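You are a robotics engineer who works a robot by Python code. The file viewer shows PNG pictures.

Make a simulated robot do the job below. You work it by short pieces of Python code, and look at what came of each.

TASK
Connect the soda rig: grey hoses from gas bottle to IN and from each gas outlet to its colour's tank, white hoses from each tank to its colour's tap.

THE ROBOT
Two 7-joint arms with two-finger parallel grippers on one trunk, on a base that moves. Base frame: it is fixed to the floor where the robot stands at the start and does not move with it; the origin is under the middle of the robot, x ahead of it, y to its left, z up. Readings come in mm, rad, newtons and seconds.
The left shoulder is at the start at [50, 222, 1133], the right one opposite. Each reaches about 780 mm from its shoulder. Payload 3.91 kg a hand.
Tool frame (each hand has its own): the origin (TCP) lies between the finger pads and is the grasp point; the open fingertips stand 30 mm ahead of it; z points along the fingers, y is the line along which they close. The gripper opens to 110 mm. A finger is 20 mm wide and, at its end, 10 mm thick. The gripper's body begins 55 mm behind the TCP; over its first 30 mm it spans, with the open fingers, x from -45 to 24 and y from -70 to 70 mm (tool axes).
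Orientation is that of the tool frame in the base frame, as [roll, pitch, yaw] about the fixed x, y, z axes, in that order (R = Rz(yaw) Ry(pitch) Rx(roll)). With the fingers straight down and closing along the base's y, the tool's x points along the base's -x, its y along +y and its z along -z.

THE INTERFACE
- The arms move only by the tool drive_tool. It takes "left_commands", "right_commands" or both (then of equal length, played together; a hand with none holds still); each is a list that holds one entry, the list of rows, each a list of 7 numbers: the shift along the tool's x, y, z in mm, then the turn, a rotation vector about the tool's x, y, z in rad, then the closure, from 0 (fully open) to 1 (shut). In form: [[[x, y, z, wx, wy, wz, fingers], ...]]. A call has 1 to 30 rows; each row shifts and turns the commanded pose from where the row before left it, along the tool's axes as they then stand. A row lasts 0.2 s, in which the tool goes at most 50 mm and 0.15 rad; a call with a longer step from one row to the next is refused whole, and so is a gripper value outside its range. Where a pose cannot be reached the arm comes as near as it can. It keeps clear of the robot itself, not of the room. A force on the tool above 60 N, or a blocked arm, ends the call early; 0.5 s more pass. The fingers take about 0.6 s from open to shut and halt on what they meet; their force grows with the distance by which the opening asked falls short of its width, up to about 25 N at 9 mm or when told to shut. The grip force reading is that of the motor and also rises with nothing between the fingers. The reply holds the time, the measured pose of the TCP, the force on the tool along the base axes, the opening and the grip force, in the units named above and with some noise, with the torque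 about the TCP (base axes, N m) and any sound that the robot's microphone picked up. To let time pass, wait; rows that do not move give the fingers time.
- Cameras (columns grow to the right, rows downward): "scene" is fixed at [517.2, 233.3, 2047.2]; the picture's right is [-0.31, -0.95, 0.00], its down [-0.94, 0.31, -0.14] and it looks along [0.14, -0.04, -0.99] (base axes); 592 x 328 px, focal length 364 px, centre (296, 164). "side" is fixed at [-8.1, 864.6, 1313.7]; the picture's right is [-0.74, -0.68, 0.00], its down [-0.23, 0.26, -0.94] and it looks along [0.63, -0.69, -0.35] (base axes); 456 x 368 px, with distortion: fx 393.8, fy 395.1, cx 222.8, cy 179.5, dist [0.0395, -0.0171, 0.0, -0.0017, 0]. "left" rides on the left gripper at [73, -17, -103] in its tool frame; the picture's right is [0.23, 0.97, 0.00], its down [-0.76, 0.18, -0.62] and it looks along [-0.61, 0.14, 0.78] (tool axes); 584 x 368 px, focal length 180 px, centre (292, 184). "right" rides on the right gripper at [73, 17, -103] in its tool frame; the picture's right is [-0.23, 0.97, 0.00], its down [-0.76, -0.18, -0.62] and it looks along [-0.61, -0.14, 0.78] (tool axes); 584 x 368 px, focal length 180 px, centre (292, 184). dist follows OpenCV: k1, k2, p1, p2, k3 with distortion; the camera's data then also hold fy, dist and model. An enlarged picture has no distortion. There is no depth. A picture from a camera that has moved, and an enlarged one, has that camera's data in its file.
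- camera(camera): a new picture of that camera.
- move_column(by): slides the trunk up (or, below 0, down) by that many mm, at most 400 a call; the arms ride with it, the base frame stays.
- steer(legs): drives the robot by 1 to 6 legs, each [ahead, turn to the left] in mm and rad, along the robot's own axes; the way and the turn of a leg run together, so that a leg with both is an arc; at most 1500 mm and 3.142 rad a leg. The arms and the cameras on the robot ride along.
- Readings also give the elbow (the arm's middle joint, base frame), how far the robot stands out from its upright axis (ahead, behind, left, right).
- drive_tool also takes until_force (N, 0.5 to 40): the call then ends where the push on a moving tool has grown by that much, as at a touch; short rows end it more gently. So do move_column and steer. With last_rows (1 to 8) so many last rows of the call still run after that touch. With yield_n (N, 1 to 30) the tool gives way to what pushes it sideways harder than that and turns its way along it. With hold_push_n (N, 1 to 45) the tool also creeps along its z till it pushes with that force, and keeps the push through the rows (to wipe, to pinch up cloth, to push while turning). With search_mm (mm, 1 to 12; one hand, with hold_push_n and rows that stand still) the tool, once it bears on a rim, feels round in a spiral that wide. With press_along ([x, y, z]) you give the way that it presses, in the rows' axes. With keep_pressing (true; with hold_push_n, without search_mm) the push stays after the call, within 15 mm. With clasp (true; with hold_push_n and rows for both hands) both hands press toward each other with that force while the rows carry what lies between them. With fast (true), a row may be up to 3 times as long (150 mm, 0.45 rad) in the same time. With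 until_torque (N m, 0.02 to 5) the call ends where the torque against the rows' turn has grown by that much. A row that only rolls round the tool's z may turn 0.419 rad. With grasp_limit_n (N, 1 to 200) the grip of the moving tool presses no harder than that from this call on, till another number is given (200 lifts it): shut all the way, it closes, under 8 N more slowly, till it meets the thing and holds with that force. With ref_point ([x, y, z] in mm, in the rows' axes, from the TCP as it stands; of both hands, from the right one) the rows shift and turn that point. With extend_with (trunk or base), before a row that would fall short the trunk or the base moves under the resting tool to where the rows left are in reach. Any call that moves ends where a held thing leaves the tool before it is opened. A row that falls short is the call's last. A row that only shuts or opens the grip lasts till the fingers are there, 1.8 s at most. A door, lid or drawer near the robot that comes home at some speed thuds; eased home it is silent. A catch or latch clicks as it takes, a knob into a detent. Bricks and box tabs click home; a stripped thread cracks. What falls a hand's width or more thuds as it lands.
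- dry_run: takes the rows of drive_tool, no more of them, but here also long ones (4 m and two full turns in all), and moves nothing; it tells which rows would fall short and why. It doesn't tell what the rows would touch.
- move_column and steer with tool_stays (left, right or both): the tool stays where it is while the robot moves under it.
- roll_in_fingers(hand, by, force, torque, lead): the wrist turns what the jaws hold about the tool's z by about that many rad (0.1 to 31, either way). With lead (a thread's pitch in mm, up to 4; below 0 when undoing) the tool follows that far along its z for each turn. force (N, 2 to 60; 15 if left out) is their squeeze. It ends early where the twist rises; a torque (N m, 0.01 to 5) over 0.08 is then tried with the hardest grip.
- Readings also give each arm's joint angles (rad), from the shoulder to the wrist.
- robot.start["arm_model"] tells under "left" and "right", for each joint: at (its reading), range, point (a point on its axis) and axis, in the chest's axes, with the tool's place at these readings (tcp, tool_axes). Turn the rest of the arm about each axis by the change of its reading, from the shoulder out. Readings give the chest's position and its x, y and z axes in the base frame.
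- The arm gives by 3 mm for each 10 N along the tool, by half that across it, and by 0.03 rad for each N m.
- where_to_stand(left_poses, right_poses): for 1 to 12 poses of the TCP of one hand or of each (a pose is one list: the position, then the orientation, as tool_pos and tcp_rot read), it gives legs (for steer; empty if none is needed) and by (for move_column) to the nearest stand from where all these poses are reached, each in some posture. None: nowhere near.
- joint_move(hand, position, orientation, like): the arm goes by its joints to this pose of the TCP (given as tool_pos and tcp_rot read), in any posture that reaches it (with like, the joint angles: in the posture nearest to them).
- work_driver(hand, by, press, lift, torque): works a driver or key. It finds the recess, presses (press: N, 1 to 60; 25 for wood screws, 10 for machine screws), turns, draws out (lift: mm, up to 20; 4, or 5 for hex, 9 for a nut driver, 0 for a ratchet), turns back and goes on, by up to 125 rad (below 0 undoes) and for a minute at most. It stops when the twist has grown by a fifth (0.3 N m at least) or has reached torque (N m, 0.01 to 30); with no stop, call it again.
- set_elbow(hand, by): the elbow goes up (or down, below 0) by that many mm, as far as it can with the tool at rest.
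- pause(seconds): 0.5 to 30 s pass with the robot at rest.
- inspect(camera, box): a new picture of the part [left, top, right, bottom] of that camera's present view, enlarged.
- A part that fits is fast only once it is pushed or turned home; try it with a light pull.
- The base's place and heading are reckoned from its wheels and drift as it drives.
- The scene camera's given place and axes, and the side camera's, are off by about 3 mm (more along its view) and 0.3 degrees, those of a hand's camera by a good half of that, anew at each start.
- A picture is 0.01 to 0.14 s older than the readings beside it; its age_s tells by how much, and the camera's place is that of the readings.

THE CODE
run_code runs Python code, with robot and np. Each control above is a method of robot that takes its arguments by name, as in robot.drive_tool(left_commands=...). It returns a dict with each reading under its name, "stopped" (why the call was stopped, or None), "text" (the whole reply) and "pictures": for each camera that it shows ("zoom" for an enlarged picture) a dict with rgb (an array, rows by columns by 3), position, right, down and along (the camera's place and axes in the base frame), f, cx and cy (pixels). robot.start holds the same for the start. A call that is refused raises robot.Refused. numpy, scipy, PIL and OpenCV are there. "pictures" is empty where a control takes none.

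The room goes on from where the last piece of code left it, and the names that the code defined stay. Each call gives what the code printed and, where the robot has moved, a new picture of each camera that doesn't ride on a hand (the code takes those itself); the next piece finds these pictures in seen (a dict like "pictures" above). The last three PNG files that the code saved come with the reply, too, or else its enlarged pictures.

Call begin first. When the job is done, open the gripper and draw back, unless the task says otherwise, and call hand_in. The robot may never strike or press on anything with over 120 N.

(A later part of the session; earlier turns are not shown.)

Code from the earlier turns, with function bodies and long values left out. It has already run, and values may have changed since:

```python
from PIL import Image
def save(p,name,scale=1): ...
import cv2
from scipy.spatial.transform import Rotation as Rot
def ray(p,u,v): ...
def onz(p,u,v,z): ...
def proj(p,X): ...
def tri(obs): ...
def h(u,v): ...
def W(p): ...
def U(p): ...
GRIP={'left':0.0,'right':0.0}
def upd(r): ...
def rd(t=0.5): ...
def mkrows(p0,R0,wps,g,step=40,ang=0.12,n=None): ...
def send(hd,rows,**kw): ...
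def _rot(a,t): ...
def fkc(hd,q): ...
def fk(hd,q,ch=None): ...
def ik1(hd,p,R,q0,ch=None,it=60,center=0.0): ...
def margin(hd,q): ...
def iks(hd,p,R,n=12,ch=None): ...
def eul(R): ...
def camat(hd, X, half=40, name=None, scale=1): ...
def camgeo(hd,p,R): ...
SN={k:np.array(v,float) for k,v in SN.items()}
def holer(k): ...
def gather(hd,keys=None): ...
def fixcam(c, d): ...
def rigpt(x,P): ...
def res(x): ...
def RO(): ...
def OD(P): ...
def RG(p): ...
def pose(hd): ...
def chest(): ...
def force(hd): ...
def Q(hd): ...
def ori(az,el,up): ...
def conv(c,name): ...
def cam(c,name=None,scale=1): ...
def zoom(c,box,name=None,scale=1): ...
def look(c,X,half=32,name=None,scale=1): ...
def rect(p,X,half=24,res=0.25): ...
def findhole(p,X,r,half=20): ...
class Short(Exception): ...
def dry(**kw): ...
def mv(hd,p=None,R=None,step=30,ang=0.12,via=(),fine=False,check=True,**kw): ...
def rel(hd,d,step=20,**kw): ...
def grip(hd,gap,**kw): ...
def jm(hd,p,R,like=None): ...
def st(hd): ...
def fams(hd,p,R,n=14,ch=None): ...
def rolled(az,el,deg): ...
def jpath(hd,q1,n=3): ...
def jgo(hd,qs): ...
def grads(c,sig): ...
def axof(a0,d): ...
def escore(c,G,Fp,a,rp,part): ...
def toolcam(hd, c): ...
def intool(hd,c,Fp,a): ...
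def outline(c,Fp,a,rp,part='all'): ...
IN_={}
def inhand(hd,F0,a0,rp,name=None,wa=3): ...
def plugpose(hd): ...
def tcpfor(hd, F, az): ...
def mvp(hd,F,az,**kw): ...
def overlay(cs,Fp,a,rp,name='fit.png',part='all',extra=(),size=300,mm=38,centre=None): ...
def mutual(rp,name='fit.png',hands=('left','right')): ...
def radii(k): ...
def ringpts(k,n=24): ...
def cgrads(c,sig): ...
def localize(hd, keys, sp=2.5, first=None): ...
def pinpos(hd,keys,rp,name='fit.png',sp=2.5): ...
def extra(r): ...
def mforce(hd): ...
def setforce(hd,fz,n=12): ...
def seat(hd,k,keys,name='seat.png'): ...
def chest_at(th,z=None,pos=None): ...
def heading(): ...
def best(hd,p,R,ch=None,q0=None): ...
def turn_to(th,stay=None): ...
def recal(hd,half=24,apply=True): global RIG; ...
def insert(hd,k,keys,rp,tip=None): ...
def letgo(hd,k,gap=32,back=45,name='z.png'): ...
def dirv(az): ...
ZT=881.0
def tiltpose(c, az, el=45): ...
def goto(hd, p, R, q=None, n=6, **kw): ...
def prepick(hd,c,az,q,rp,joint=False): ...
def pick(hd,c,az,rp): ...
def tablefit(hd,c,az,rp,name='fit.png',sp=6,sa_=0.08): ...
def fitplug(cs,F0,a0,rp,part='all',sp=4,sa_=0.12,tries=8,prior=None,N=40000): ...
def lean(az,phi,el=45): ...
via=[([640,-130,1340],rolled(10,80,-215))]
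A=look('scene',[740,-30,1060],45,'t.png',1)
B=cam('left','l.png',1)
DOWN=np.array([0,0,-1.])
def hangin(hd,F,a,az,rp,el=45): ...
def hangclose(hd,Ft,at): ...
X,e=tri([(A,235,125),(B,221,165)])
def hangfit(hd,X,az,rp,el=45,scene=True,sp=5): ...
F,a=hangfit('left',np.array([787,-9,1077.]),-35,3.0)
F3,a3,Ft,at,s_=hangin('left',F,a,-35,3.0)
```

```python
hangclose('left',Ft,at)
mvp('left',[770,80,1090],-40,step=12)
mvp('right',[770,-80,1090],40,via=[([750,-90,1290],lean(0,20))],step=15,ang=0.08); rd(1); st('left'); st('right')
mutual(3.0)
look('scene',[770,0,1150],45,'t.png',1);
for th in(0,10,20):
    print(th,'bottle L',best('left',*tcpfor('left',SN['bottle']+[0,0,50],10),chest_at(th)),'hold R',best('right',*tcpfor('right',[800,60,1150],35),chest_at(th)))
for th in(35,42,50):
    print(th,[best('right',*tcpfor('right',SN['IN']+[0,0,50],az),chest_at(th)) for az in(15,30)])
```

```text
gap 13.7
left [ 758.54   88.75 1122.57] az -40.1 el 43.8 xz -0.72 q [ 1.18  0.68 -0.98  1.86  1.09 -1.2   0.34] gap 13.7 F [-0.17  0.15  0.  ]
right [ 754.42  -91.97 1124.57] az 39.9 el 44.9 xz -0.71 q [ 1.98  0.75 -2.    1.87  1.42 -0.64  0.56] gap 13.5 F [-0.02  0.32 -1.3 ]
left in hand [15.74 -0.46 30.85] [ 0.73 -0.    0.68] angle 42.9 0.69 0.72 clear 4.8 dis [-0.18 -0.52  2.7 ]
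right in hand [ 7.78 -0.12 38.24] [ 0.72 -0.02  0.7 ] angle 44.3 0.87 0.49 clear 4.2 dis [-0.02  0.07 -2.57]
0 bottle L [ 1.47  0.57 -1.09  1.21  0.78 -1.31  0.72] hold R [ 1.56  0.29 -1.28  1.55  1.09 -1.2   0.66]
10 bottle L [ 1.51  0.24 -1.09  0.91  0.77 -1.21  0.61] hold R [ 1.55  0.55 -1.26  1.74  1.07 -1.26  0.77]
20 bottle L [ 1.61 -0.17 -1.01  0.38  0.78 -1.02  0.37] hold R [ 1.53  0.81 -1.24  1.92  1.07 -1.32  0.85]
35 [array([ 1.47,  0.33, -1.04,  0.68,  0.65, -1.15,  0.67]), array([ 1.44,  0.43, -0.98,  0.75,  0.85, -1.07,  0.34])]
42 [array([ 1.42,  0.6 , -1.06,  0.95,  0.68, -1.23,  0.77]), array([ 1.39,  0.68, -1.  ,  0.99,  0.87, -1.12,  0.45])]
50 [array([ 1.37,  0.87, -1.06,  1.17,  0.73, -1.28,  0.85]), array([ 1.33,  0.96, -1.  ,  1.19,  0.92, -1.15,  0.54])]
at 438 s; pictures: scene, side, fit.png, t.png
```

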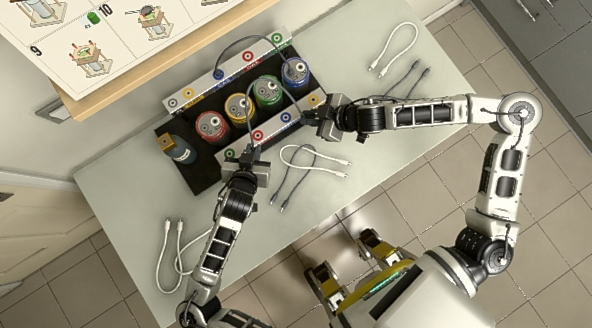

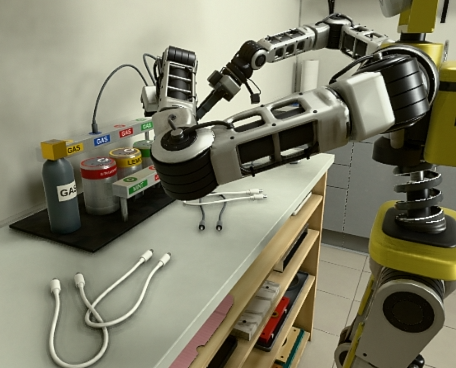

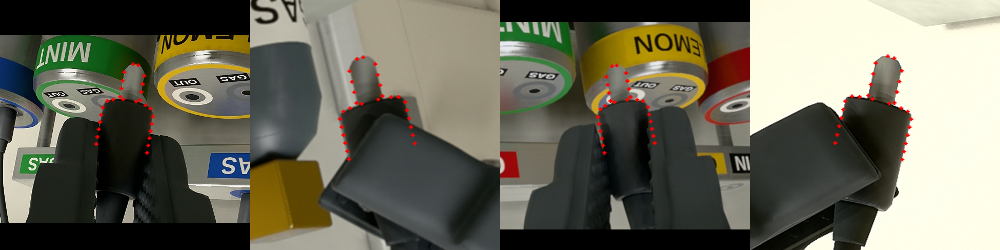

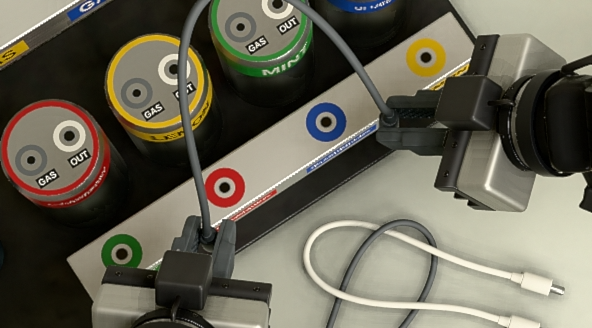

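```python
for k in('IN','bottle'):
    z=look('scene',SN[k],27); Y,s_,im=findhole(z,SN[k],3.5,8); im,G,uv=rect(z,Y,20,0.1); rr=np.linalg.norm(G-Y,axis=2)
    pr=np.array([im[(rr>=r)&(rr<r+0.1)].mean(0) for r in np.arange(1,19,0.1)]); g=np.linalg.norm(np.gradient(pr,axis=0),axis=1)
    print(k,Y-SN[k],[(round(1.05+0.1*i,2),round(float(g[i]),1)) for i in range(1,len(g)-1) if g[i]>g[i-1] and g[i]>=g[i+1] and g[i]>4])
def shifted(c,d):
    c=dict(c); c['position']=c['position']+d; return c
def mutual(rp,name='fit.png',hands=('left','right'),keys=('tR','tB','tY','tG','Yo','Go','Yg','Gg')):
    ims=[]; D={hd:localize(hd,keys,2)[0] for hd in('left','right')}
    for hd in hands:
        ot='right' if hd=='left' else 'left'; F0,A0=plugpose(hd)
        v=shifted(look(hd,F0-6*A0,36),D[hd]); w=shifted(look(ot,F0-6*A0,32),D[ot]); p,R=toolcam(hd,v)
        F0,A0=p+R@IN_[hd][0],R@IN_[hd][1]; y=R[:,1]
        F1,b1,s1=fitplug([w],F0,A0,rp,'front',sp=2.5,sa_=0.05,tries=5,prior=lambda F,b:0.3*np.sum((b-A0)**2)+5*(y@b)**2+0.05*(y@(F-p))**2)
        d=F1-w['position']; n=np.cross(d,b1); n/=np.linalg.norm(n)
        F,b,s_=fitplug([v],F1,b1,rp,'front',sp=1.2,sa_=0.015,tries=5,prior=lambda F,b:0.3*(n@(F-F1))**2+100*(n@b)**2+1*(y@b)**2); Ft,at=intool(hd,v,F,b)
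        IN_[hd]=(Ft,at); print(hd,'in hand',Ft,at,'angle %.1f'%np.degrees(np.arctan2(at[2],at[0])),round(s1,2),round(s_,2),'clear %.1f'%((Ft-[10,0,30])@at),'dis',F-F1)
        ims+=[overlay([v],F,b,rp,None,'front',size=220),overlay([w],F1,b1,rp,None,'front',size=220)]
    Image.fromarray(np.hstack(ims)).save(name)
mutual(3.0,'f2.png')
def mv2(tl,tr,step=15,ang=0.08):
    pl,pr=pose('left'),pose('right'); n=max(len(mkrows(*pl,[tl],0,step,ang)),len(mkrows(*pr,[tr],0,step,ang))); n=min(n,30)
    kw=dict(left_commands=[mkrows(*pl,[tl],GRIP['left'],n=n)],right_commands=[mkrows(*pr,[tr],GRIP['right'],n=n)])
    t=dry(**kw)
    if t: raise Short(t)
    r=upd(robot.drive_tool(**kw))
    if r['stopped']: raise Short(r['stopped'])
mv2(tcpfor('left',[790,230,1160],0),tcpfor('right',[770,40,1160],30))
mv2(tcpfor('left',SN['bottle']+[0,0,13.3+35],10),tcpfor('right',[810,60,1160],30)); rd(1); st('left'); st('right')
tip,a=pinpos('left',['bottle','IN','gY','Rg'],3.0)
```

```text
IN [0.01 0.15 0.  ] [(3.45, 25.7), (8.45, 20.8), (13.85, 20.3)]
bottle [-0.06  0.02  0.  ] [(3.35, 29.2), (4.25, 14.5), (8.35, 6.8), (14.05, 7.0)]
loc left [-0.57 -0.88  0.77] {'tR': 0.98, 'tB': 0.98, 'tY': 0.93, 'tG': 0.86, 'Yo': 0.97, 'Go': 0.96, 'Yg': 0.6, 'Gg': 0.27}
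loc right [ 0.72 -0.15  3.09] {'tR': 0.95, 'tB': 0.95, 'tY': 0.9, 'tG': 0.92, 'Yo': 0.43, 'Go': 0.91, 'Yg': 0.56, 'Gg': 0.52}
left in hand [15.43 -0.39 31.64] [ 0.73 -0.01  0.68] angle 42.9 0.68 0.75 clear 5.1 dis [-0.18 -0.41 -0.27]
right in hand [ 8.39  0.08 36.74] [ 0.71 -0.02  0.7 ] angle 44.4 0.87 0.47 clear 3.6 dis [-0.07  0.2   0.44]
left [ 908.8   262.3  1179.97] az 10.0 el 42.8 xz -0.73 q [ 1.41  0.55 -0.99  1.23  0.71 -1.34  0.69] gap 13.7 F [ 0.24 -0.27 -0.1 ]
right [ 792.66   48.73 1192.57] az 30.9 el 44.7 xz -0.71 q [ 2.03  0.24 -1.87  1.49  1.45 -0.83  0.89] gap 13.5 F [0.34 0.11 0.5 ]
loc left [-0.28 -0.71  0.41] {'bottle': 0.92, 'IN': 0.97, 'gY': 0.93}
tip-socket [ 0.34 -1.59 37.73] axis [ 0.  0. -1.]
at 445 s; pictures: scene, side, f2.png, fit.png
```

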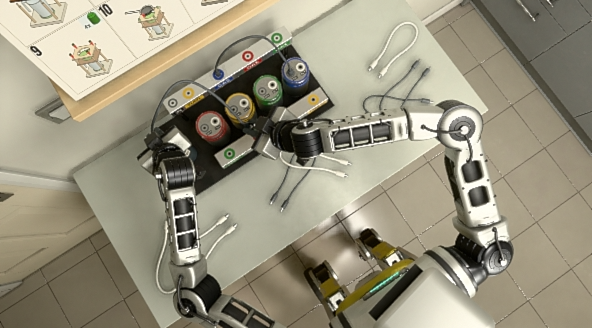

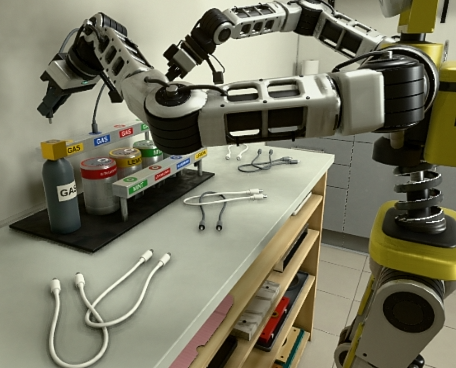

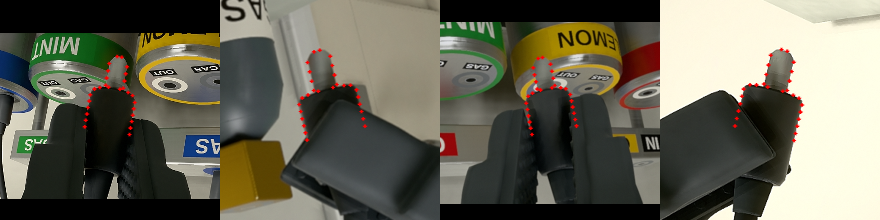

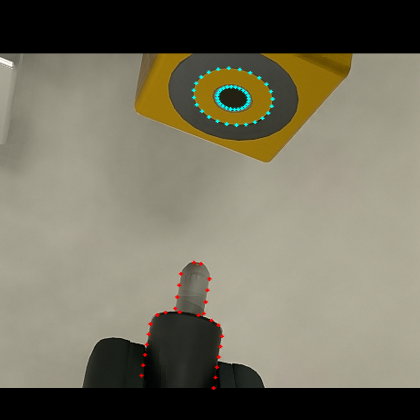

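```python
def radii(k):
    hr=4.4 if (k[0]=='t' or(k[1]=='o' and k!='bottle')) else 3.4
    if k in('IN','bottle'): return [hr,8.45,13.95]
    return [hr,8.5,16.75 if k[0] in 'gt' else 12.9]
if insert('left','bottle',['IN','gY'],3.0,tip):
    letgo('left','bottle'); mv('left',[680,330,1220],ori(0,45,False),step=20); st('left')
```

```text
loc left [1.83 0.58 0.55] {'bottle': 0.93, 'IN': 0.96, 'gY': 0.92}
tip-socket [1.   1.   6.57] axis [ 0. -0. -1.]
touch at depth 6.8 {'stopped in row 11 (left hand)': "the force on the tool changed by as much as was asked; the commanded pose now lies on the row's line, as far along as the tool got"}
6.7/3 6.8/6 7.2/8 7.7/9 8.4/11 8.1/12 13.0/9['snap'] 13.0/11 13.1/15 lat [0.88 1.85]
snap True depth 13.2 [1.87 1.68 1.32]
left [ 679.91  326.03 1216.47] az -0.2 el 45.0 xz -0.71 q [ 1.18  1.29 -0.66  2.16  1.22 -1.51  0.75] gap 31.7 F [-0.55  0.26  0.5 ]
at 470 s; pictures: scene, side, f1.png, z.png
```

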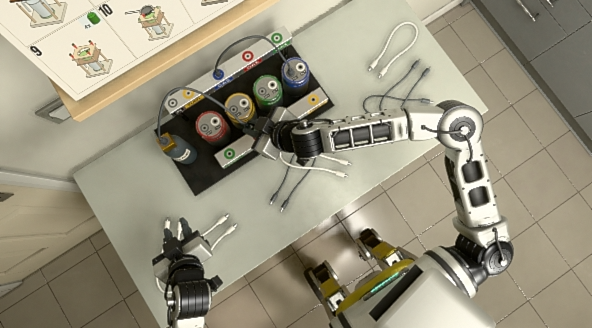

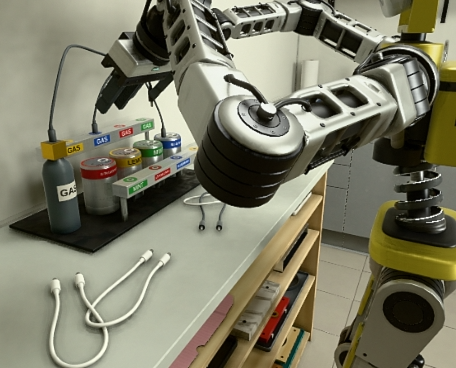

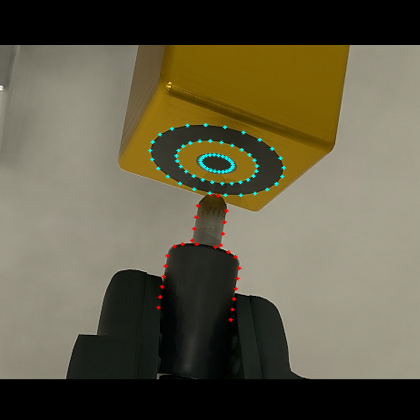

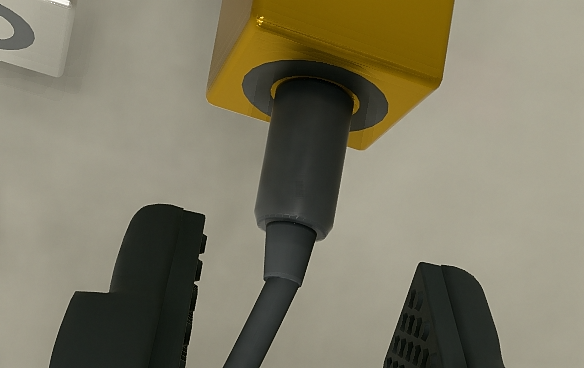

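```python
turn_to(44,'right'); st('right'); st('left')
recal('right')
mvp('right',SN['IN']+[0,0,13.3+35],28,via=[tcpfor('right',[900,130,1150],30)],step=12,fine=True); rd(1); st('right')
tip,a=pinpos('right',['IN','gY'],3.0,sp=3)
look('scene',[970,150,1150],50,'t.png',1);
```

```text
turn None 44.0 [ 224.62    1.66 1229.57]
right [ 793.34   48.95 1192.57] az 31.0 el 44.7 xz -0.71 q [ 2.41  1.44 -2.08  2.22  1.18 -1.33  1.06] gap 13.5 F [ 0.58 -0.16 -0.7 ]
left [ 325.98  551.73 1217.57] az 43.7 el 44.9 xz -0.71 q [ 1.18  1.29 -0.65  2.15  1.22 -1.51  0.74] gap 31.7 F [-0.36  0.2   0.2 ]
recal right [-1.44 -0.74 -0.83] yaw -0.16 deg ['IN', 'gR', 'gG', 'Rg', 'Ro', 'Yg', 'Yo', 'Gg', 'Go'] med res 0.11 max 0.38
right [1002.63  185.81 1136.87] az 29.2 el 44.6 xz -0.71 q [ 1.91  0.75 -2.09  1.03  1.46 -0.78  0.71] gap 13.5 F [-0.96  0.27  0.5 ]
loc right [ 0.36 -0.97  0.22] {'IN': 0.96, 'gY': 0.95}
tip-socket [ 0.63 -0.09 34.85] axis [-0. -0. -1.]
at 484 s; pictures: scene, side, fit.png, t.png
```

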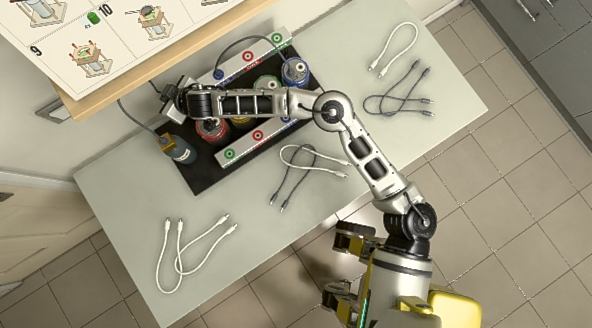

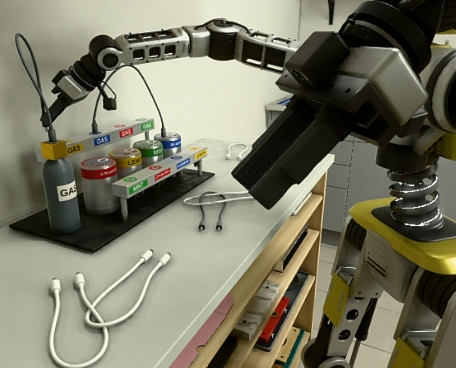

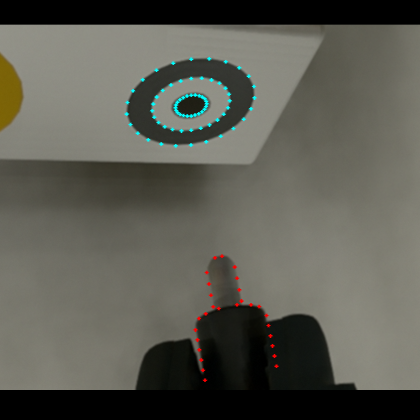

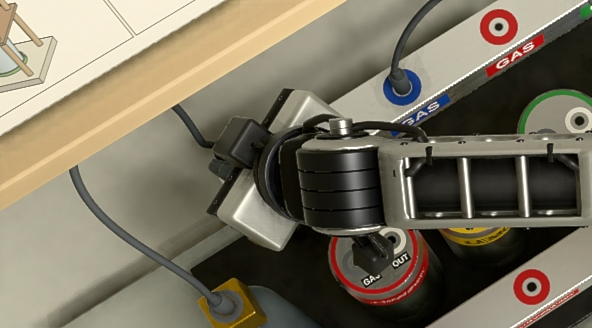

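```python
if insert('right','IN',['gY'],3.0,tip):
    letgo('right','IN'); p,R=pose('right'); mv('right',[790,60,1230],R,step=20); st('right')
    turn_to(0); st('right'); st('left')
    mv('right',[700,-120,1180],ori(0,55,False)); recal('right')
    look('scene',[700,-430,890],45,'t.png',2)
```

```text
loc right [ 1.09 -0.42  1.33] {'IN': 0.95, 'gY': 0.94}
tip-socket [ 1.47 -0.42  9.05] axis [-0. -0. -1.]
loc right [0.57 1.07 0.3 ] {'IN': 0.95, 'gY': 0.94}
tip-socket [-0.7  -0.15  9.16] axis [-0. -0. -1.]
touch at depth 8.3 {'stopped in row 12 (right hand)': "the force on the tool changed by as much as was asked; the commanded pose now lies on the row's line, as far along as the tool got"}
8.2/3 8.3/6 8.7/7 9.9/9 10.3/10 11.5/12 13.8/10['snap'] 14.1/12 14.2/13 lat [ 1.07 -3.16]
snap True depth 13.7 [ 0.44 -0.19  0.18]
right [ 789.24   59.11 1229.87] az 29.0 el 44.3 xz -0.72 q [ 2.45  1.34 -2.02  2.17  1.26 -1.41  1.1 ] gap 31.6 F [ 0.77 -0.21  0.4 ]
turn None -0.1 [ 227.3     1.93 1228.97]
right [ 671.61 -348.9  1228.67] az -15.3 el 44.5 xz -0.71 q [ 2.44  1.34 -2.02  2.17  1.26 -1.41  1.09] gap 31.6 F [1.04 0.75 0.4 ]
left [ 680.57  326.66 1217.27] az -0.2 el 44.8 xz -0.71 q [ 1.18  1.29 -0.65  2.15  1.22 -1.51  0.74] gap 31.7 F [-0.39  0.83  0.8 ]
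recal right [ 0.74  4.28 -0.06] yaw 0.30 deg ['gY', 'gG', 'Rg', 'Yg', 'Yo', 'Gg', 'Go', 'Bo', 'tG', 'tR', 'tB', 'tY'] med res 0.04 max 0.15
at 514 s; pictures: scene, side, f1.png, z.png, t.png
```

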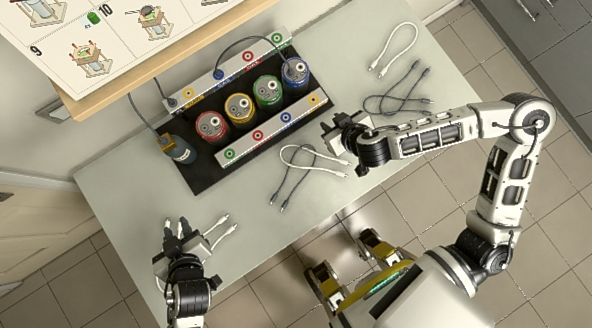

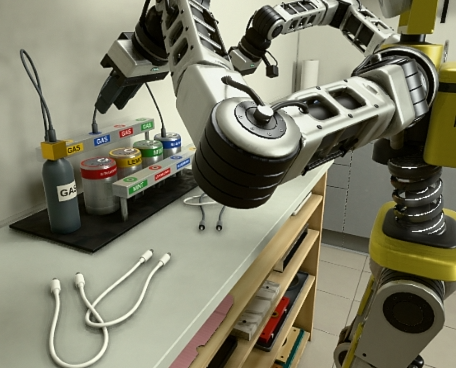

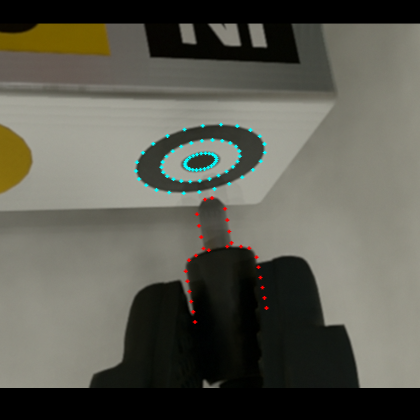

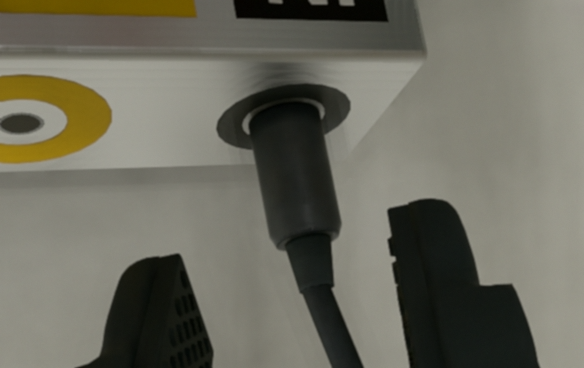

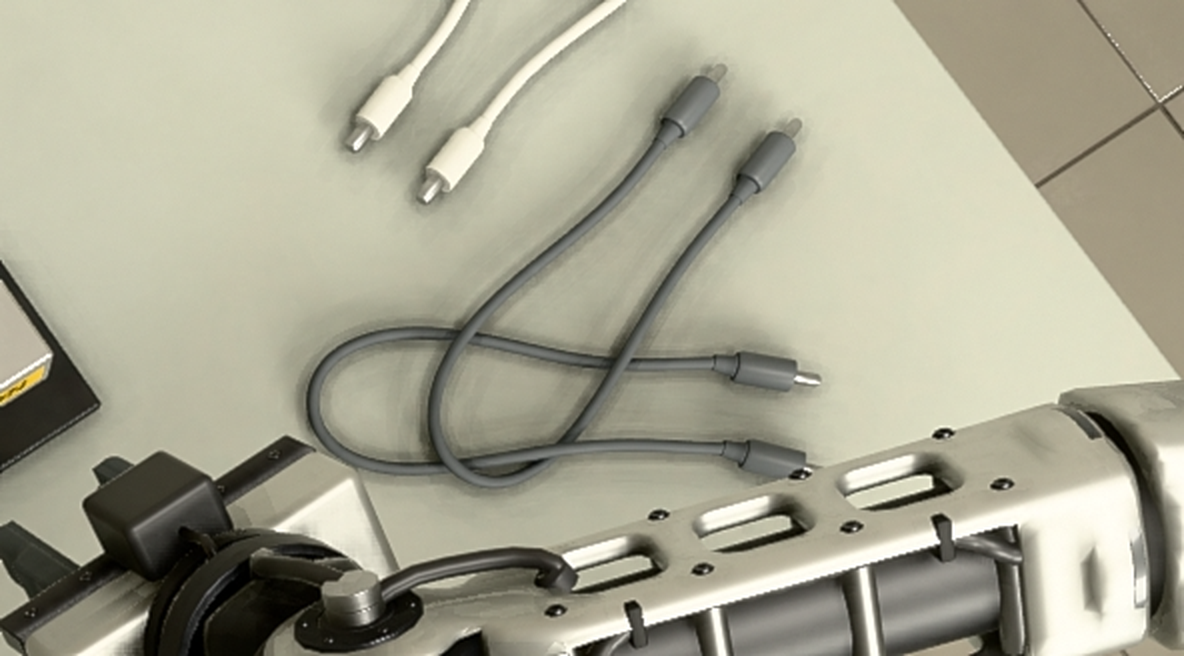

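```python
r=upd(robot.move_column(by=-30)); 
c,az=prepick('right',(760,-538),-76,[1.08,0.93,-1.28,1.24,0.54,-1.46,-1.41],3.0)
pick('right',c,az,3.0)
p,R=pose('right'); mv('right',p+[-15,60,120],R,step=10); st('right')
look('scene',[680,-400,900],55,'t.png',1);
```

```text
right [ 755.08 -519.39  944.97] az -75.7 el 45.3 xz 0.70 q [ 1.65  0.91 -2.13  1.28  0.95 -1.28 -1.21] gap 35.6 F [-0.11 -0.39 -0.2 ]
plug [ 761.06 -532.33  888.5 ] az -73.3 az-slope -0.00 0.49
plug [ 761.38 -533.1   888.5 ] az -73.0 az-slope 0.00 0.5
corner z 880.5 True
gap 13.6 24.8
right [ 739.47 -454.44 1052.77] az -73.0 el 45.1 xz 0.71 q [ 1.86  0.97 -2.03  1.58  0.98 -1.59 -1.23] gap 13.6 F [-0.32 -0.02  0.2 ]
at 533 s; pictures: scene, side, fit.png, f2.png, t.png
```

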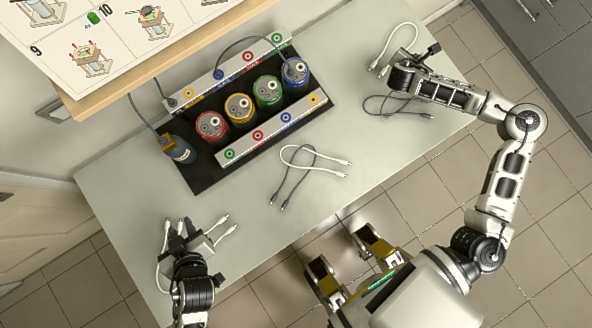

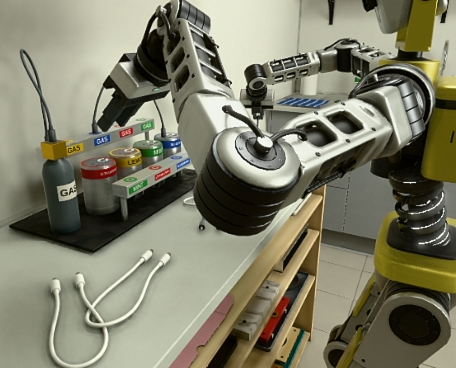

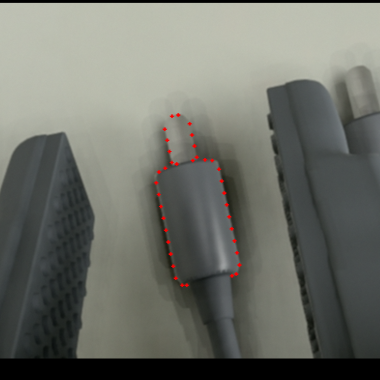

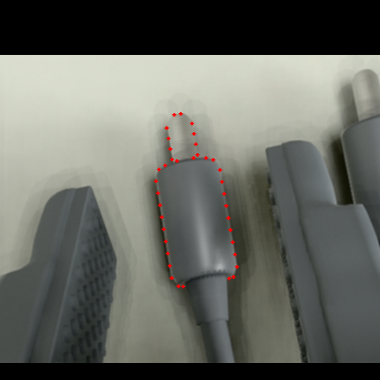

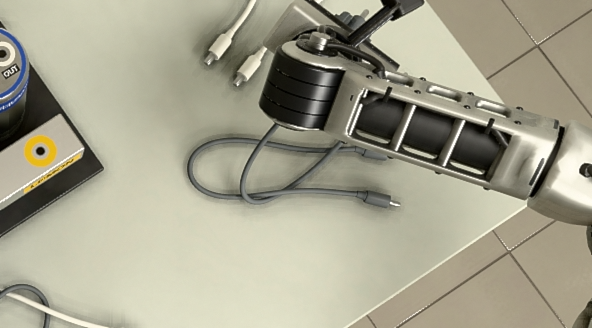

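```python
grip('left',110); mv('left',[660,120,1080],ori(-65,45,False))
mv('right',[690,-420,1180],lean(12,85),step=8,ang=0.06); st('right')
def watch(hd,X,half,name,scale=1):
    c=look(hd,X,half); im=np.asarray(c['rgb']).astype(np.uint8)[::-1,::-1]; Image.fromarray(cv2.resize(im,None,fx=scale,fy=scale,interpolation=cv2.INTER_CUBIC)).save(name); return c
watch('left',[680,-400,980],50,'w1.png')
mv('right',[670,-410,1270],lean(12,85),step=6,ang=0.06); st('right')
watch('left',[680,-400,980],50,'w2.png');
```

```text
right [ 690.5  -418.03 1179.87] az -32.8 el 3.0 xz -0.06 q [ 1.77  1.46 -1.83  2.31  0.02 -1.41  0.11] gap 13.6 F [-1.21  0.13 -0.8 ]
right [ 670.56 -411.7  1272.57] az -33.0 el 3.7 xz -0.06 q [ 1.94  1.46 -1.61  2.34  0.34 -1.49 -0.15] gap 13.6 F [-0.11 -0.39  0.1 ]
at 548 s; pictures: scene, side, w1.png, w2.png
```

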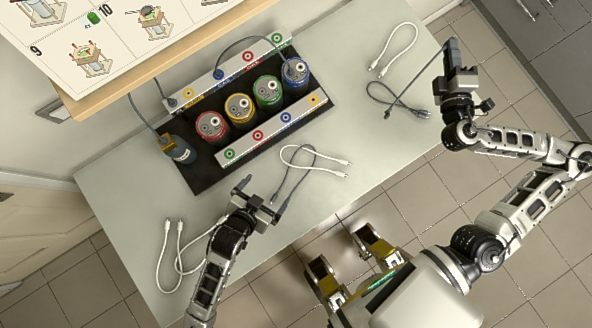

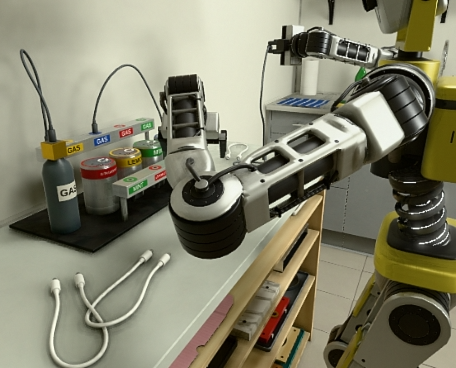

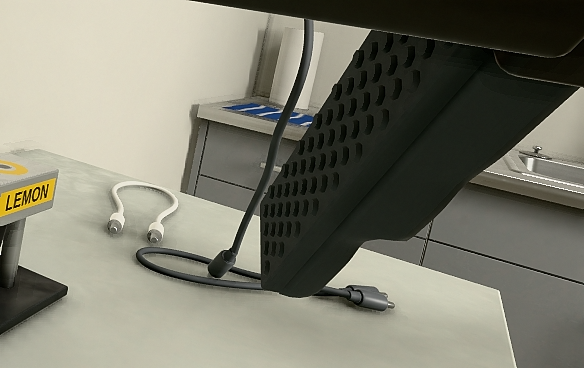

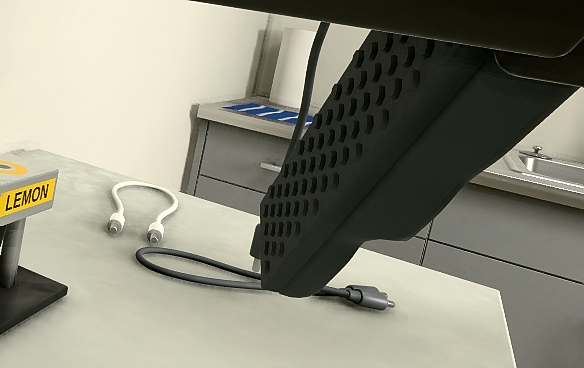

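```python
mv('left',[660,150,1100],ori(-35,45,False))
mv('right',[700,-90,1340],lean(0,55),via=[([680,-380,1330],lean(10,75))],step=12,ang=0.06); rd(3); st('right')
A=look('scene',[740,0,1060],45,'t.png',1); B=cam('left','l.png',1); look('scene',[680,-400,890],35,'g2.png',1);
```

```text
right [ 700.36  -90.59 1340.67] az -39.3 el 24.1 xz -0.40 q [ 2.4   0.17 -1.79  1.61  1.29 -1.93  0.69] gap 13.6 F [ 0.1  -0.03 -1.2 ]
at 565 s; pictures: scene, side, t.png, l.png, g2.png
```

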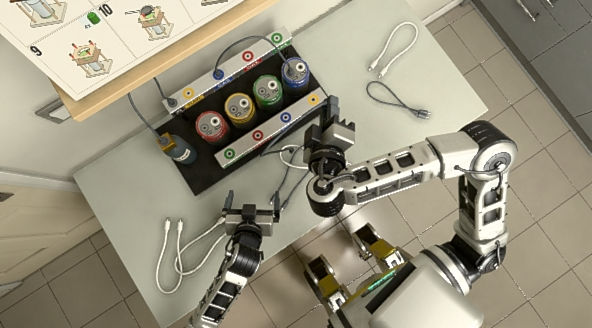

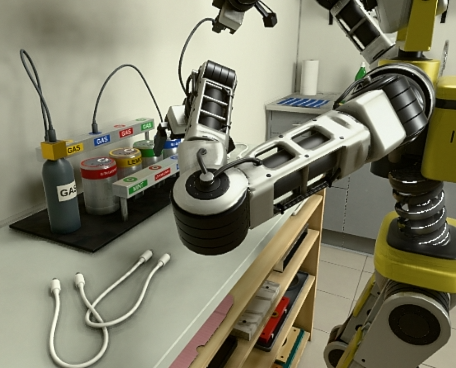

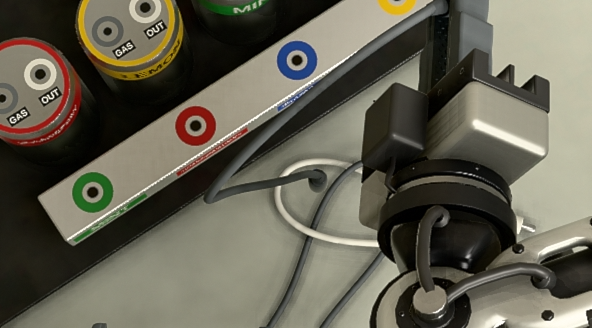

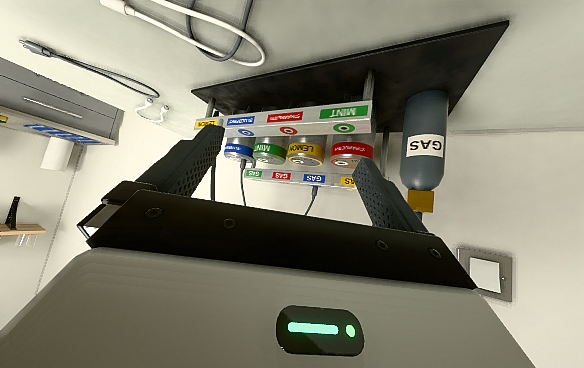

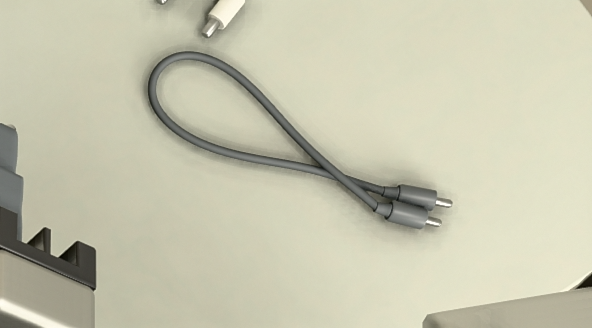

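```python
X=onz(A,318,180,1050); print(X)
F,a=hangfit('left',X,-20,3.0,sp=7)
F3,a3,Ft,at,s_=hangin('left',F,a,-20,3.0)
if s_>0.55 and np.linalg.norm(F3-F)<4:
    hangclose('left',Ft,at)
    mvp('left',[770,80,1090],-35,step=12)
    mvp('right',[770,-80,1090],35,via=[([750,-90,1280],lean(5,20))],step=15,ang=0.08); rd(1)
    mutual(3.0)
```

```text
[ 721.35   -8.32 1050.  ]
singles [np.float64(0.69), np.float64(0.58)] [ 728.26  -14.01 1023.67] [0.4, 0.4]
hang [ 728.42  -14.18 1023.39] [-0.04  0.02 -1.  ] 0.43
in [-2.03  2.33 -0.74] [16.99  1.64 31.49] [ 0.7  -0.01  0.71] 0.69 clear 5.9
gap 13.5
loc left [-0.03  2.37  0.85] {'tR': 0.96, 'tB': 0.94, 'tY': 0.86, 'tG': 0.7, 'Yo': 0.83, 'Go': 0.96, 'Yg': 0.65, 'Gg': 0.67}
loc right [0.43 2.64 1.19] {'tR': 0.95, 'tB': 0.96, 'tY': 0.89, 'tG': 0.92, 'Yo': 0.76, 'Go': 0.9, 'Yg': 0.53, 'Gg': 0.51}
left in hand [17.94 -0.37 27.55] [ 0.69 -0.01  0.73] angle 46.7 0.68 0.65 clear 3.7 dis [-0.19 -0.41 -0.22]
right in hand [ 9.09 -0.51 36.5 ] [ 0.72 -0.    0.7 ] angle 44.0 0.85 0.54 clear 3.9 dis [ 0.22 -0.44  0.3 ]
at 604 s; pictures: scene, side, f1.png, f2.png, fit.png
```

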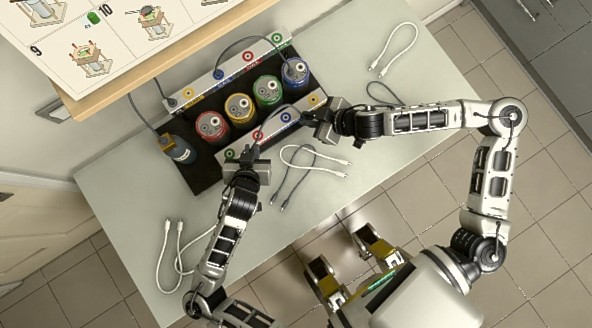

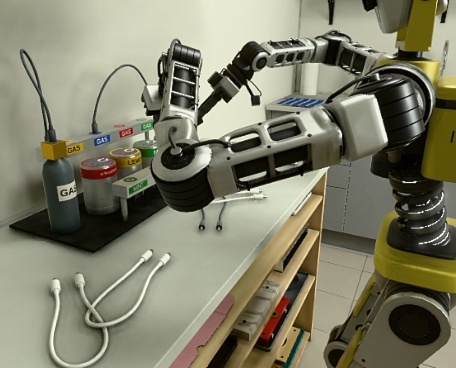

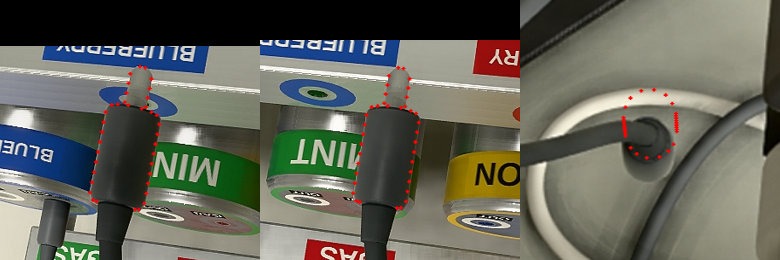

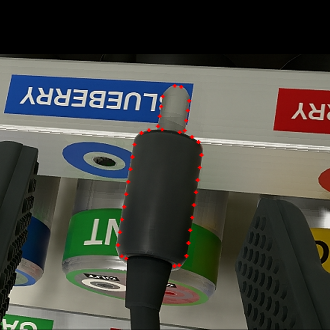

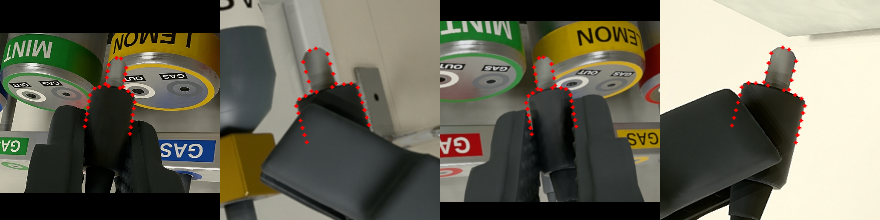

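```python
mv2(tcpfor('left',[760,110,1120],-25),tcpfor('right',[790,-60,1110],20))
turn_to(15); st('left'); st('right'); recal('right')
mv2(tcpfor('left',[770,280,1150],-20),tcpfor('right',SN['Yg']+[0,0,13.3+40],25)); rd(1); st('left'); st('right')
tip,a=pinpos('right',['Yg','Yo','Ro','Rg'],3.0,sp=3)
```

```text
turn None 14.6 [ 225.79    0.1  1203.97]
left [ 707.22  244.66 1151.37] az -9.7 el 46.7 xz -0.69 q [ 1.25  0.62 -0.87  1.9   0.99 -1.52  0.6 ] gap 13.5 F [-0.    0.73 -0.7 ]
right [ 768.81   80.16 1142.57] az 35.2 el 44.0 xz -0.72 q [ 1.92  0.59 -1.77  1.82  1.17 -1.02  1.07] gap 13.6 F [ 0.04  0.51 -0.6 ]
recal right [-0.72 -1.58 -2.29] yaw -0.15 deg ['gY', 'gR', 'gG', 'Rg', 'Ro', 'Yg', 'Yo', 'Gg', 'Go', 'tG', 'tR'] med res 0.10 max 0.77
left [ 764.46  282.83 1183.57] az -19.3 el 46.7 xz -0.69 q [ 1.35  0.56 -0.82  1.53  1.16 -1.44  0.17] gap 13.5 F [ 0.12  0.07 -0.9 ]
right [ 905.22   51.21 1100.57] az 25.2 el 44.3 xz -0.72 q [ 1.77  0.47 -1.8   1.29  1.21 -0.88  0.84] gap 13.6 F [0.43 1.54 0.  ]
loc right [0.16 0.57 0.94] {'Yg': 0.93, 'Yo': 0.36, 'Ro': 0.78, 'Rg': 0.74}
tip-socket [ 1.48 -0.47 38.81] axis [-0. -0. -1.]
at 611 s; pictures: scene, side, fit.png
```

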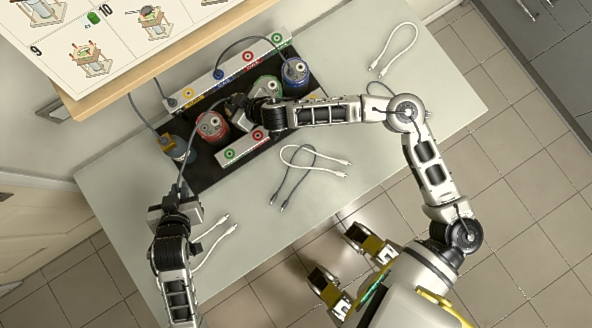

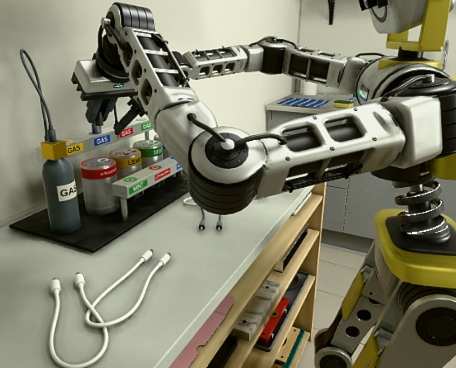

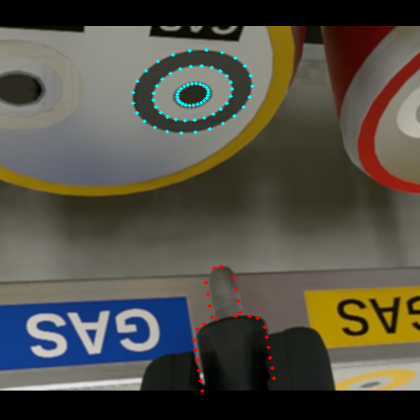

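```python
mvp('left',[790,245,1130],-20,step=12)
tip,a=pinpos('right',['Yg','Ro','Rg'],3.0,None,sp=2)
if insert('right','Yg',['Ro','Rg'],3.0,tip):
    letgo('right','Yg'); mv('right',[700,-150,1200],ori(20,45,False),step=20)
    mvp('left',[830,170,1150],-15,step=12)
    turn_to(-22,'left'); recal('left')
    mvp('left',SN['gY']+[0,0,13.3+35],-8,via=[tcpfor('left',[920,150,1140],-10)],step=12,fine=True); rd(1); st('left')
    tip,a=pinpos('left',['gY','gB','IN'],3.0,sp=3)
    look('scene',[970,110,1150],50,'t.png',1);
```

```text
loc right [0.17 0.6  0.93] {'Yg': 0.92, 'Ro': 0.77, 'Rg': 0.75}
tip-socket [ 1.58 -0.35 38.66] axis [-0. -0. -1.]
loc right [0.97 2.33 1.41] {'Yg': 0.91, 'Ro': 0.88, 'Rg': 0.65}
tip-socket [ 0.18 -0.34  8.06] axis [-0. -0. -1.]
touch at depth 8.0 {'stopped in row 12 (right hand)': "the force on the tool changed by as much as was asked; the commanded pose now lies on the row's line, as far along as the tool got"}
8.1/3 8.1/4 8.2/7 8.6/9 9.0/10 8.8/13 14.4/11['snap'] 14.8/11 14.8/14 lat [-0.73 -1.65]
snap True depth 13.0 [ 0.69 -0.08  0.79]
turn None -21.7 [ 227.22    0.22 1200.17]
recal left [ 0.7   1.83 -0.82] yaw 0.16 deg ['gR', 'gG', 'Rg', 'Ro', 'Yo', 'Gg', 'Go', 'Bo'] med res 0.04 max 0.13
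left [1014.02  144.26 1137.77] az -7.7 el 46.6 xz -0.69 q [ 1.37  0.7  -0.79  0.98  0.79 -1.28  0.32] gap 13.5 F [ 0.58 -0.16  0.  ]
loc left [ 0.04 -0.03  0.8 ] {'gY': 0.95, 'gB': 0.45, 'IN': 0.43}
tip-socket [ 0.77 -0.96 36.04] axis [ 0.  0. -1.]
at 652 s; pictures: scene, side, z.png, fit.png, t.png
```

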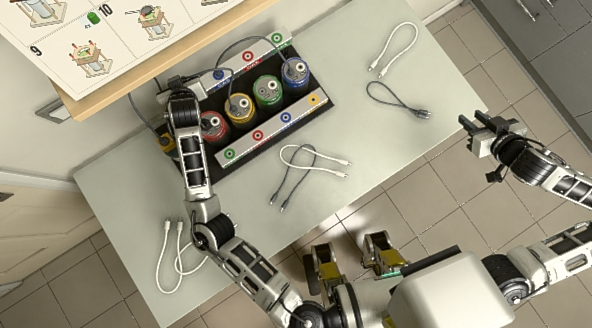

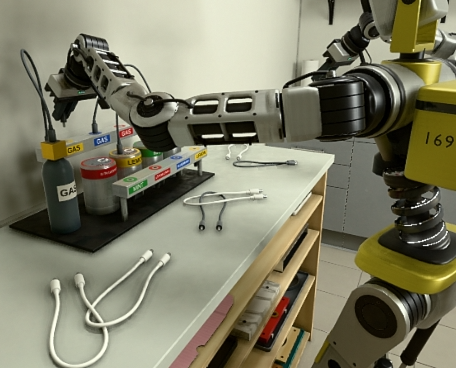

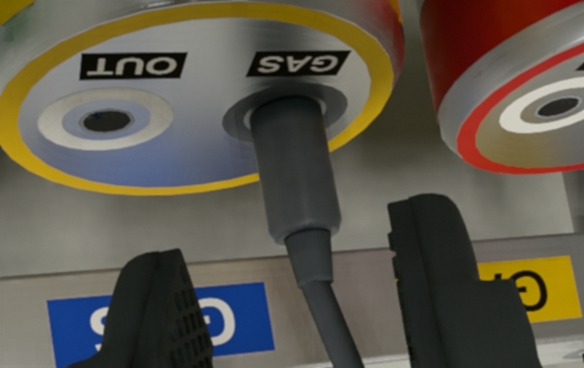

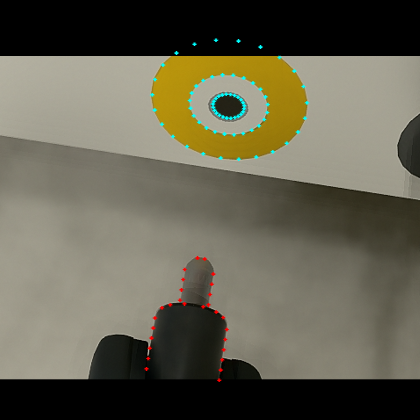

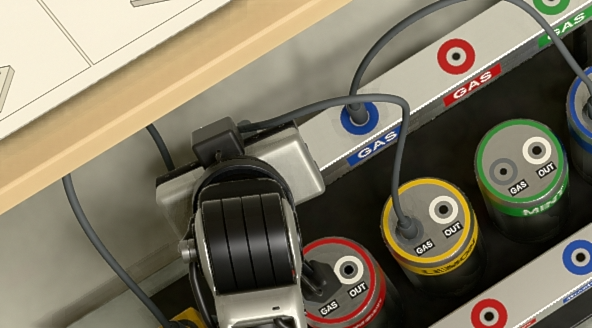

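```python
if insert('left','gY',['gB','IN'],3.0,tip):
    letgo('left','gY'); p,R=pose('left'); mv('left',[850,165,1210],R,step=15); mv('left',[720,200,1230],ori(-20,45,False))
    turn_to(0); grip('left',110); mv('left',[680,330,1220],ori(0,45,False))
    grip('right',110); mv('right',[700,-120,1180],ori(0,55,False)); recal('right')
    look('scene',[970,50,1150],60,'t.png',1); look('side',[970,50,1130],70,'s.png',1)
    g2=look('scene',[640,-420,890],27,'g2.png',2)
```

```text
loc left [-0.02 -0.03  0.5 ] {'gY': 0.92, 'gB': 0.42, 'IN': 0.48}
tip-socket [-1.04  0.82  7.96] axis [ 0.    0.01 -1.  ]
touch at depth 8.6 {'stopped in row 12 (left hand)': "the force on the tool changed by as much as was asked; the commanded pose now lies on the row's line, as far along as the tool got"}
8.6/2 8.6/5 8.7/6 8.1/9 8.5/10 8.7/12 12.5/9['snap'] 13.8/11 13.8/13 13.8/15 lat [-1.72  1.67]
snap True depth 14.4 [ 3.43  0.76 -0.11]
turn None -0.0 [ 225.39   -0.39 1199.67]
recal right [-0.73 -0.46 -0.35] yaw -0.07 deg ['gR', 'gG', 'Rg', 'Yo', 'Gg', 'Go', 'Bo', 'tG', 'tR', 'tB', 'tY'] med res 0.05 max 0.17
at 688 s; pictures: scene, side, t.png, s.png, g2.png
```

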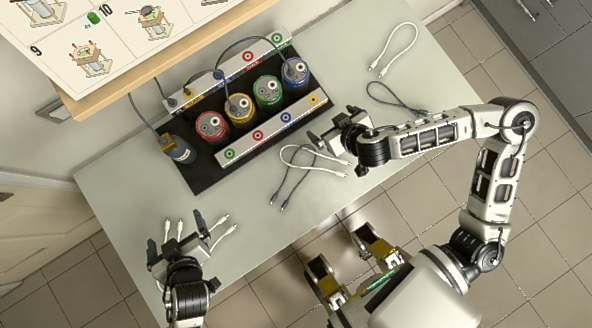

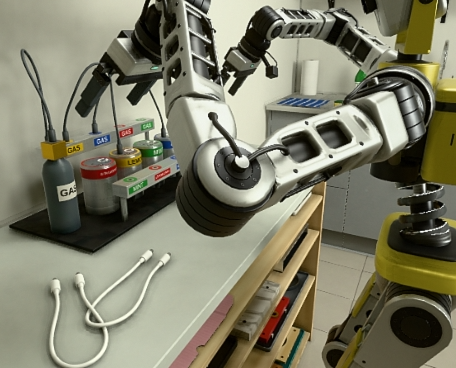

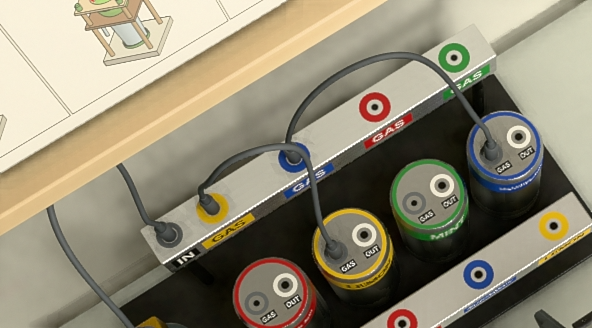

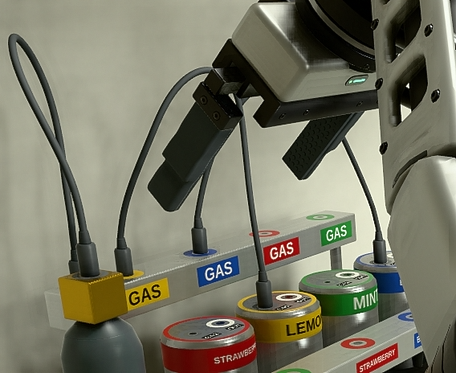

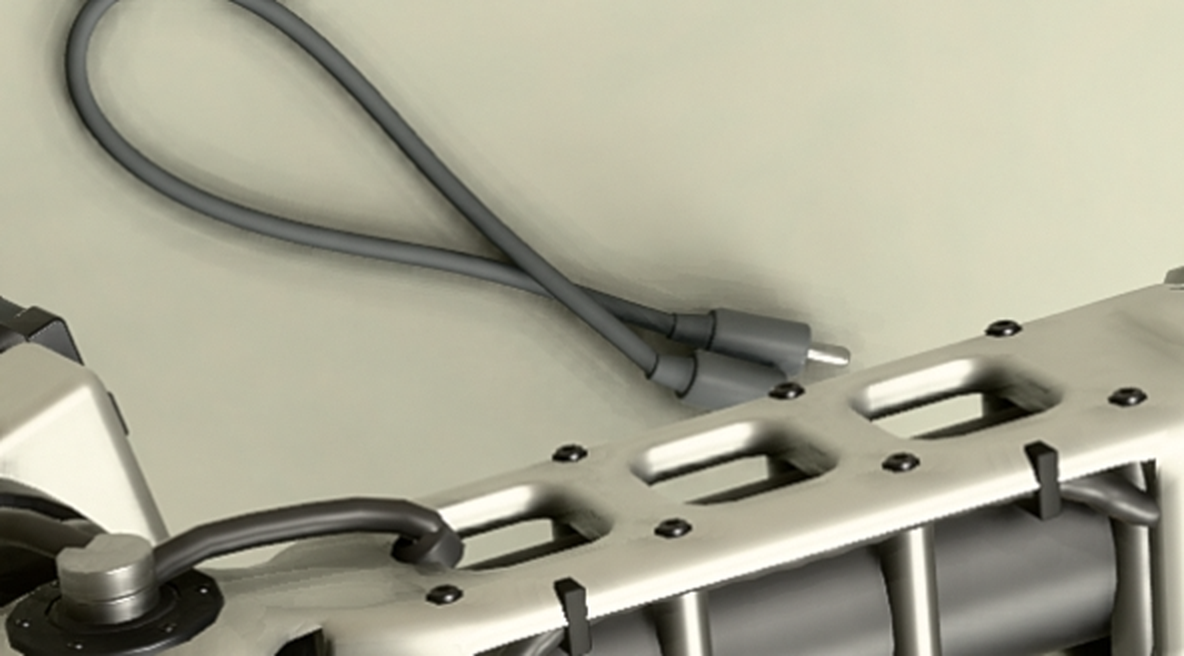

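```python
Pg=lambda u,v,z=886: onz(g2,*h(u,v),z)
G=Pg(400,140); d=Pg(460,200)-Pg(340,80); azh=np.degrees(np.arctan2(d[1],d[0])); print(G,azh,Pg(735,385),Pg(760,335),Pg(75,60))
def toppose(c,azx,z=ZT+1): 
    R=ori(azx,90,True); return np.array([c[0],c[1],z+30]),R
for azx in(azh,azh+180):
    print(azx,fams('right',*toppose(G,azx),n=10))
print(Q('right'))
```

```text
[ 713.12 -409.29  886.  ] -171.040226991921 [ 606.22 -444.39  886.  ] [ 613.73 -458.47  886.  ] [ 781.43 -348.3   886.  ]
-171.040226991921 [[ 1.1   1.03 -1.18  1.34  1.34 -1.49  0.12]
 [ 1.34 -0.26  1.55  1.34 -1.36 -1.48 -1.24]
 [ 0.63  0.54 -0.05  1.34 -2.64  1.98  2.9 ]]
8.959773008078997 [[ 1.3   1.05 -1.49  1.34 -1.67  1.39  0.13]
 [ 0.63  0.54 -0.04  1.34  0.5  -1.98  2.9 ]]
[ 2.13  0.66 -1.75  1.97  1.45 -1.39  1.32]
at 688 s; pictures: none, as the robot has not moved
```

```python
p,R=toppose(G,azh); goto('right',p+[0,0,120],R,[1.1,1.03,-1.18,1.34,1.34,-1.49,0.12]); grip('right',22)
mv('right',p+[0,0,18],R,fine=True); rd(0.5); st('right')
v=look('right',G,55); im,GG_,uv=rect(v,G,50,0.2); pt,Rt=toolcam('right',v)
for s in(-11,11):
    for x_ in(-10,10):
        w=pt+Rt@[x_,s,30]; cv2.circle(im,(int(250-(w[1]-G[1])/0.2),int(250-(w[0]-G[0])/0.2)),4,(255,0,0),-1)
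Image.fromarray(im).save('rect.png')
```

```text
right [ 713.76 -408.56  930.07] az -53.3 el 89.6 xz -0.00 q [ 1.66  1.04 -1.99  1.36  1.68 -1.25  0.15] gap 21.3 F [ 0.87 -0.24  0.  ]
at 694 s; pictures: scene, side, rect.png
```

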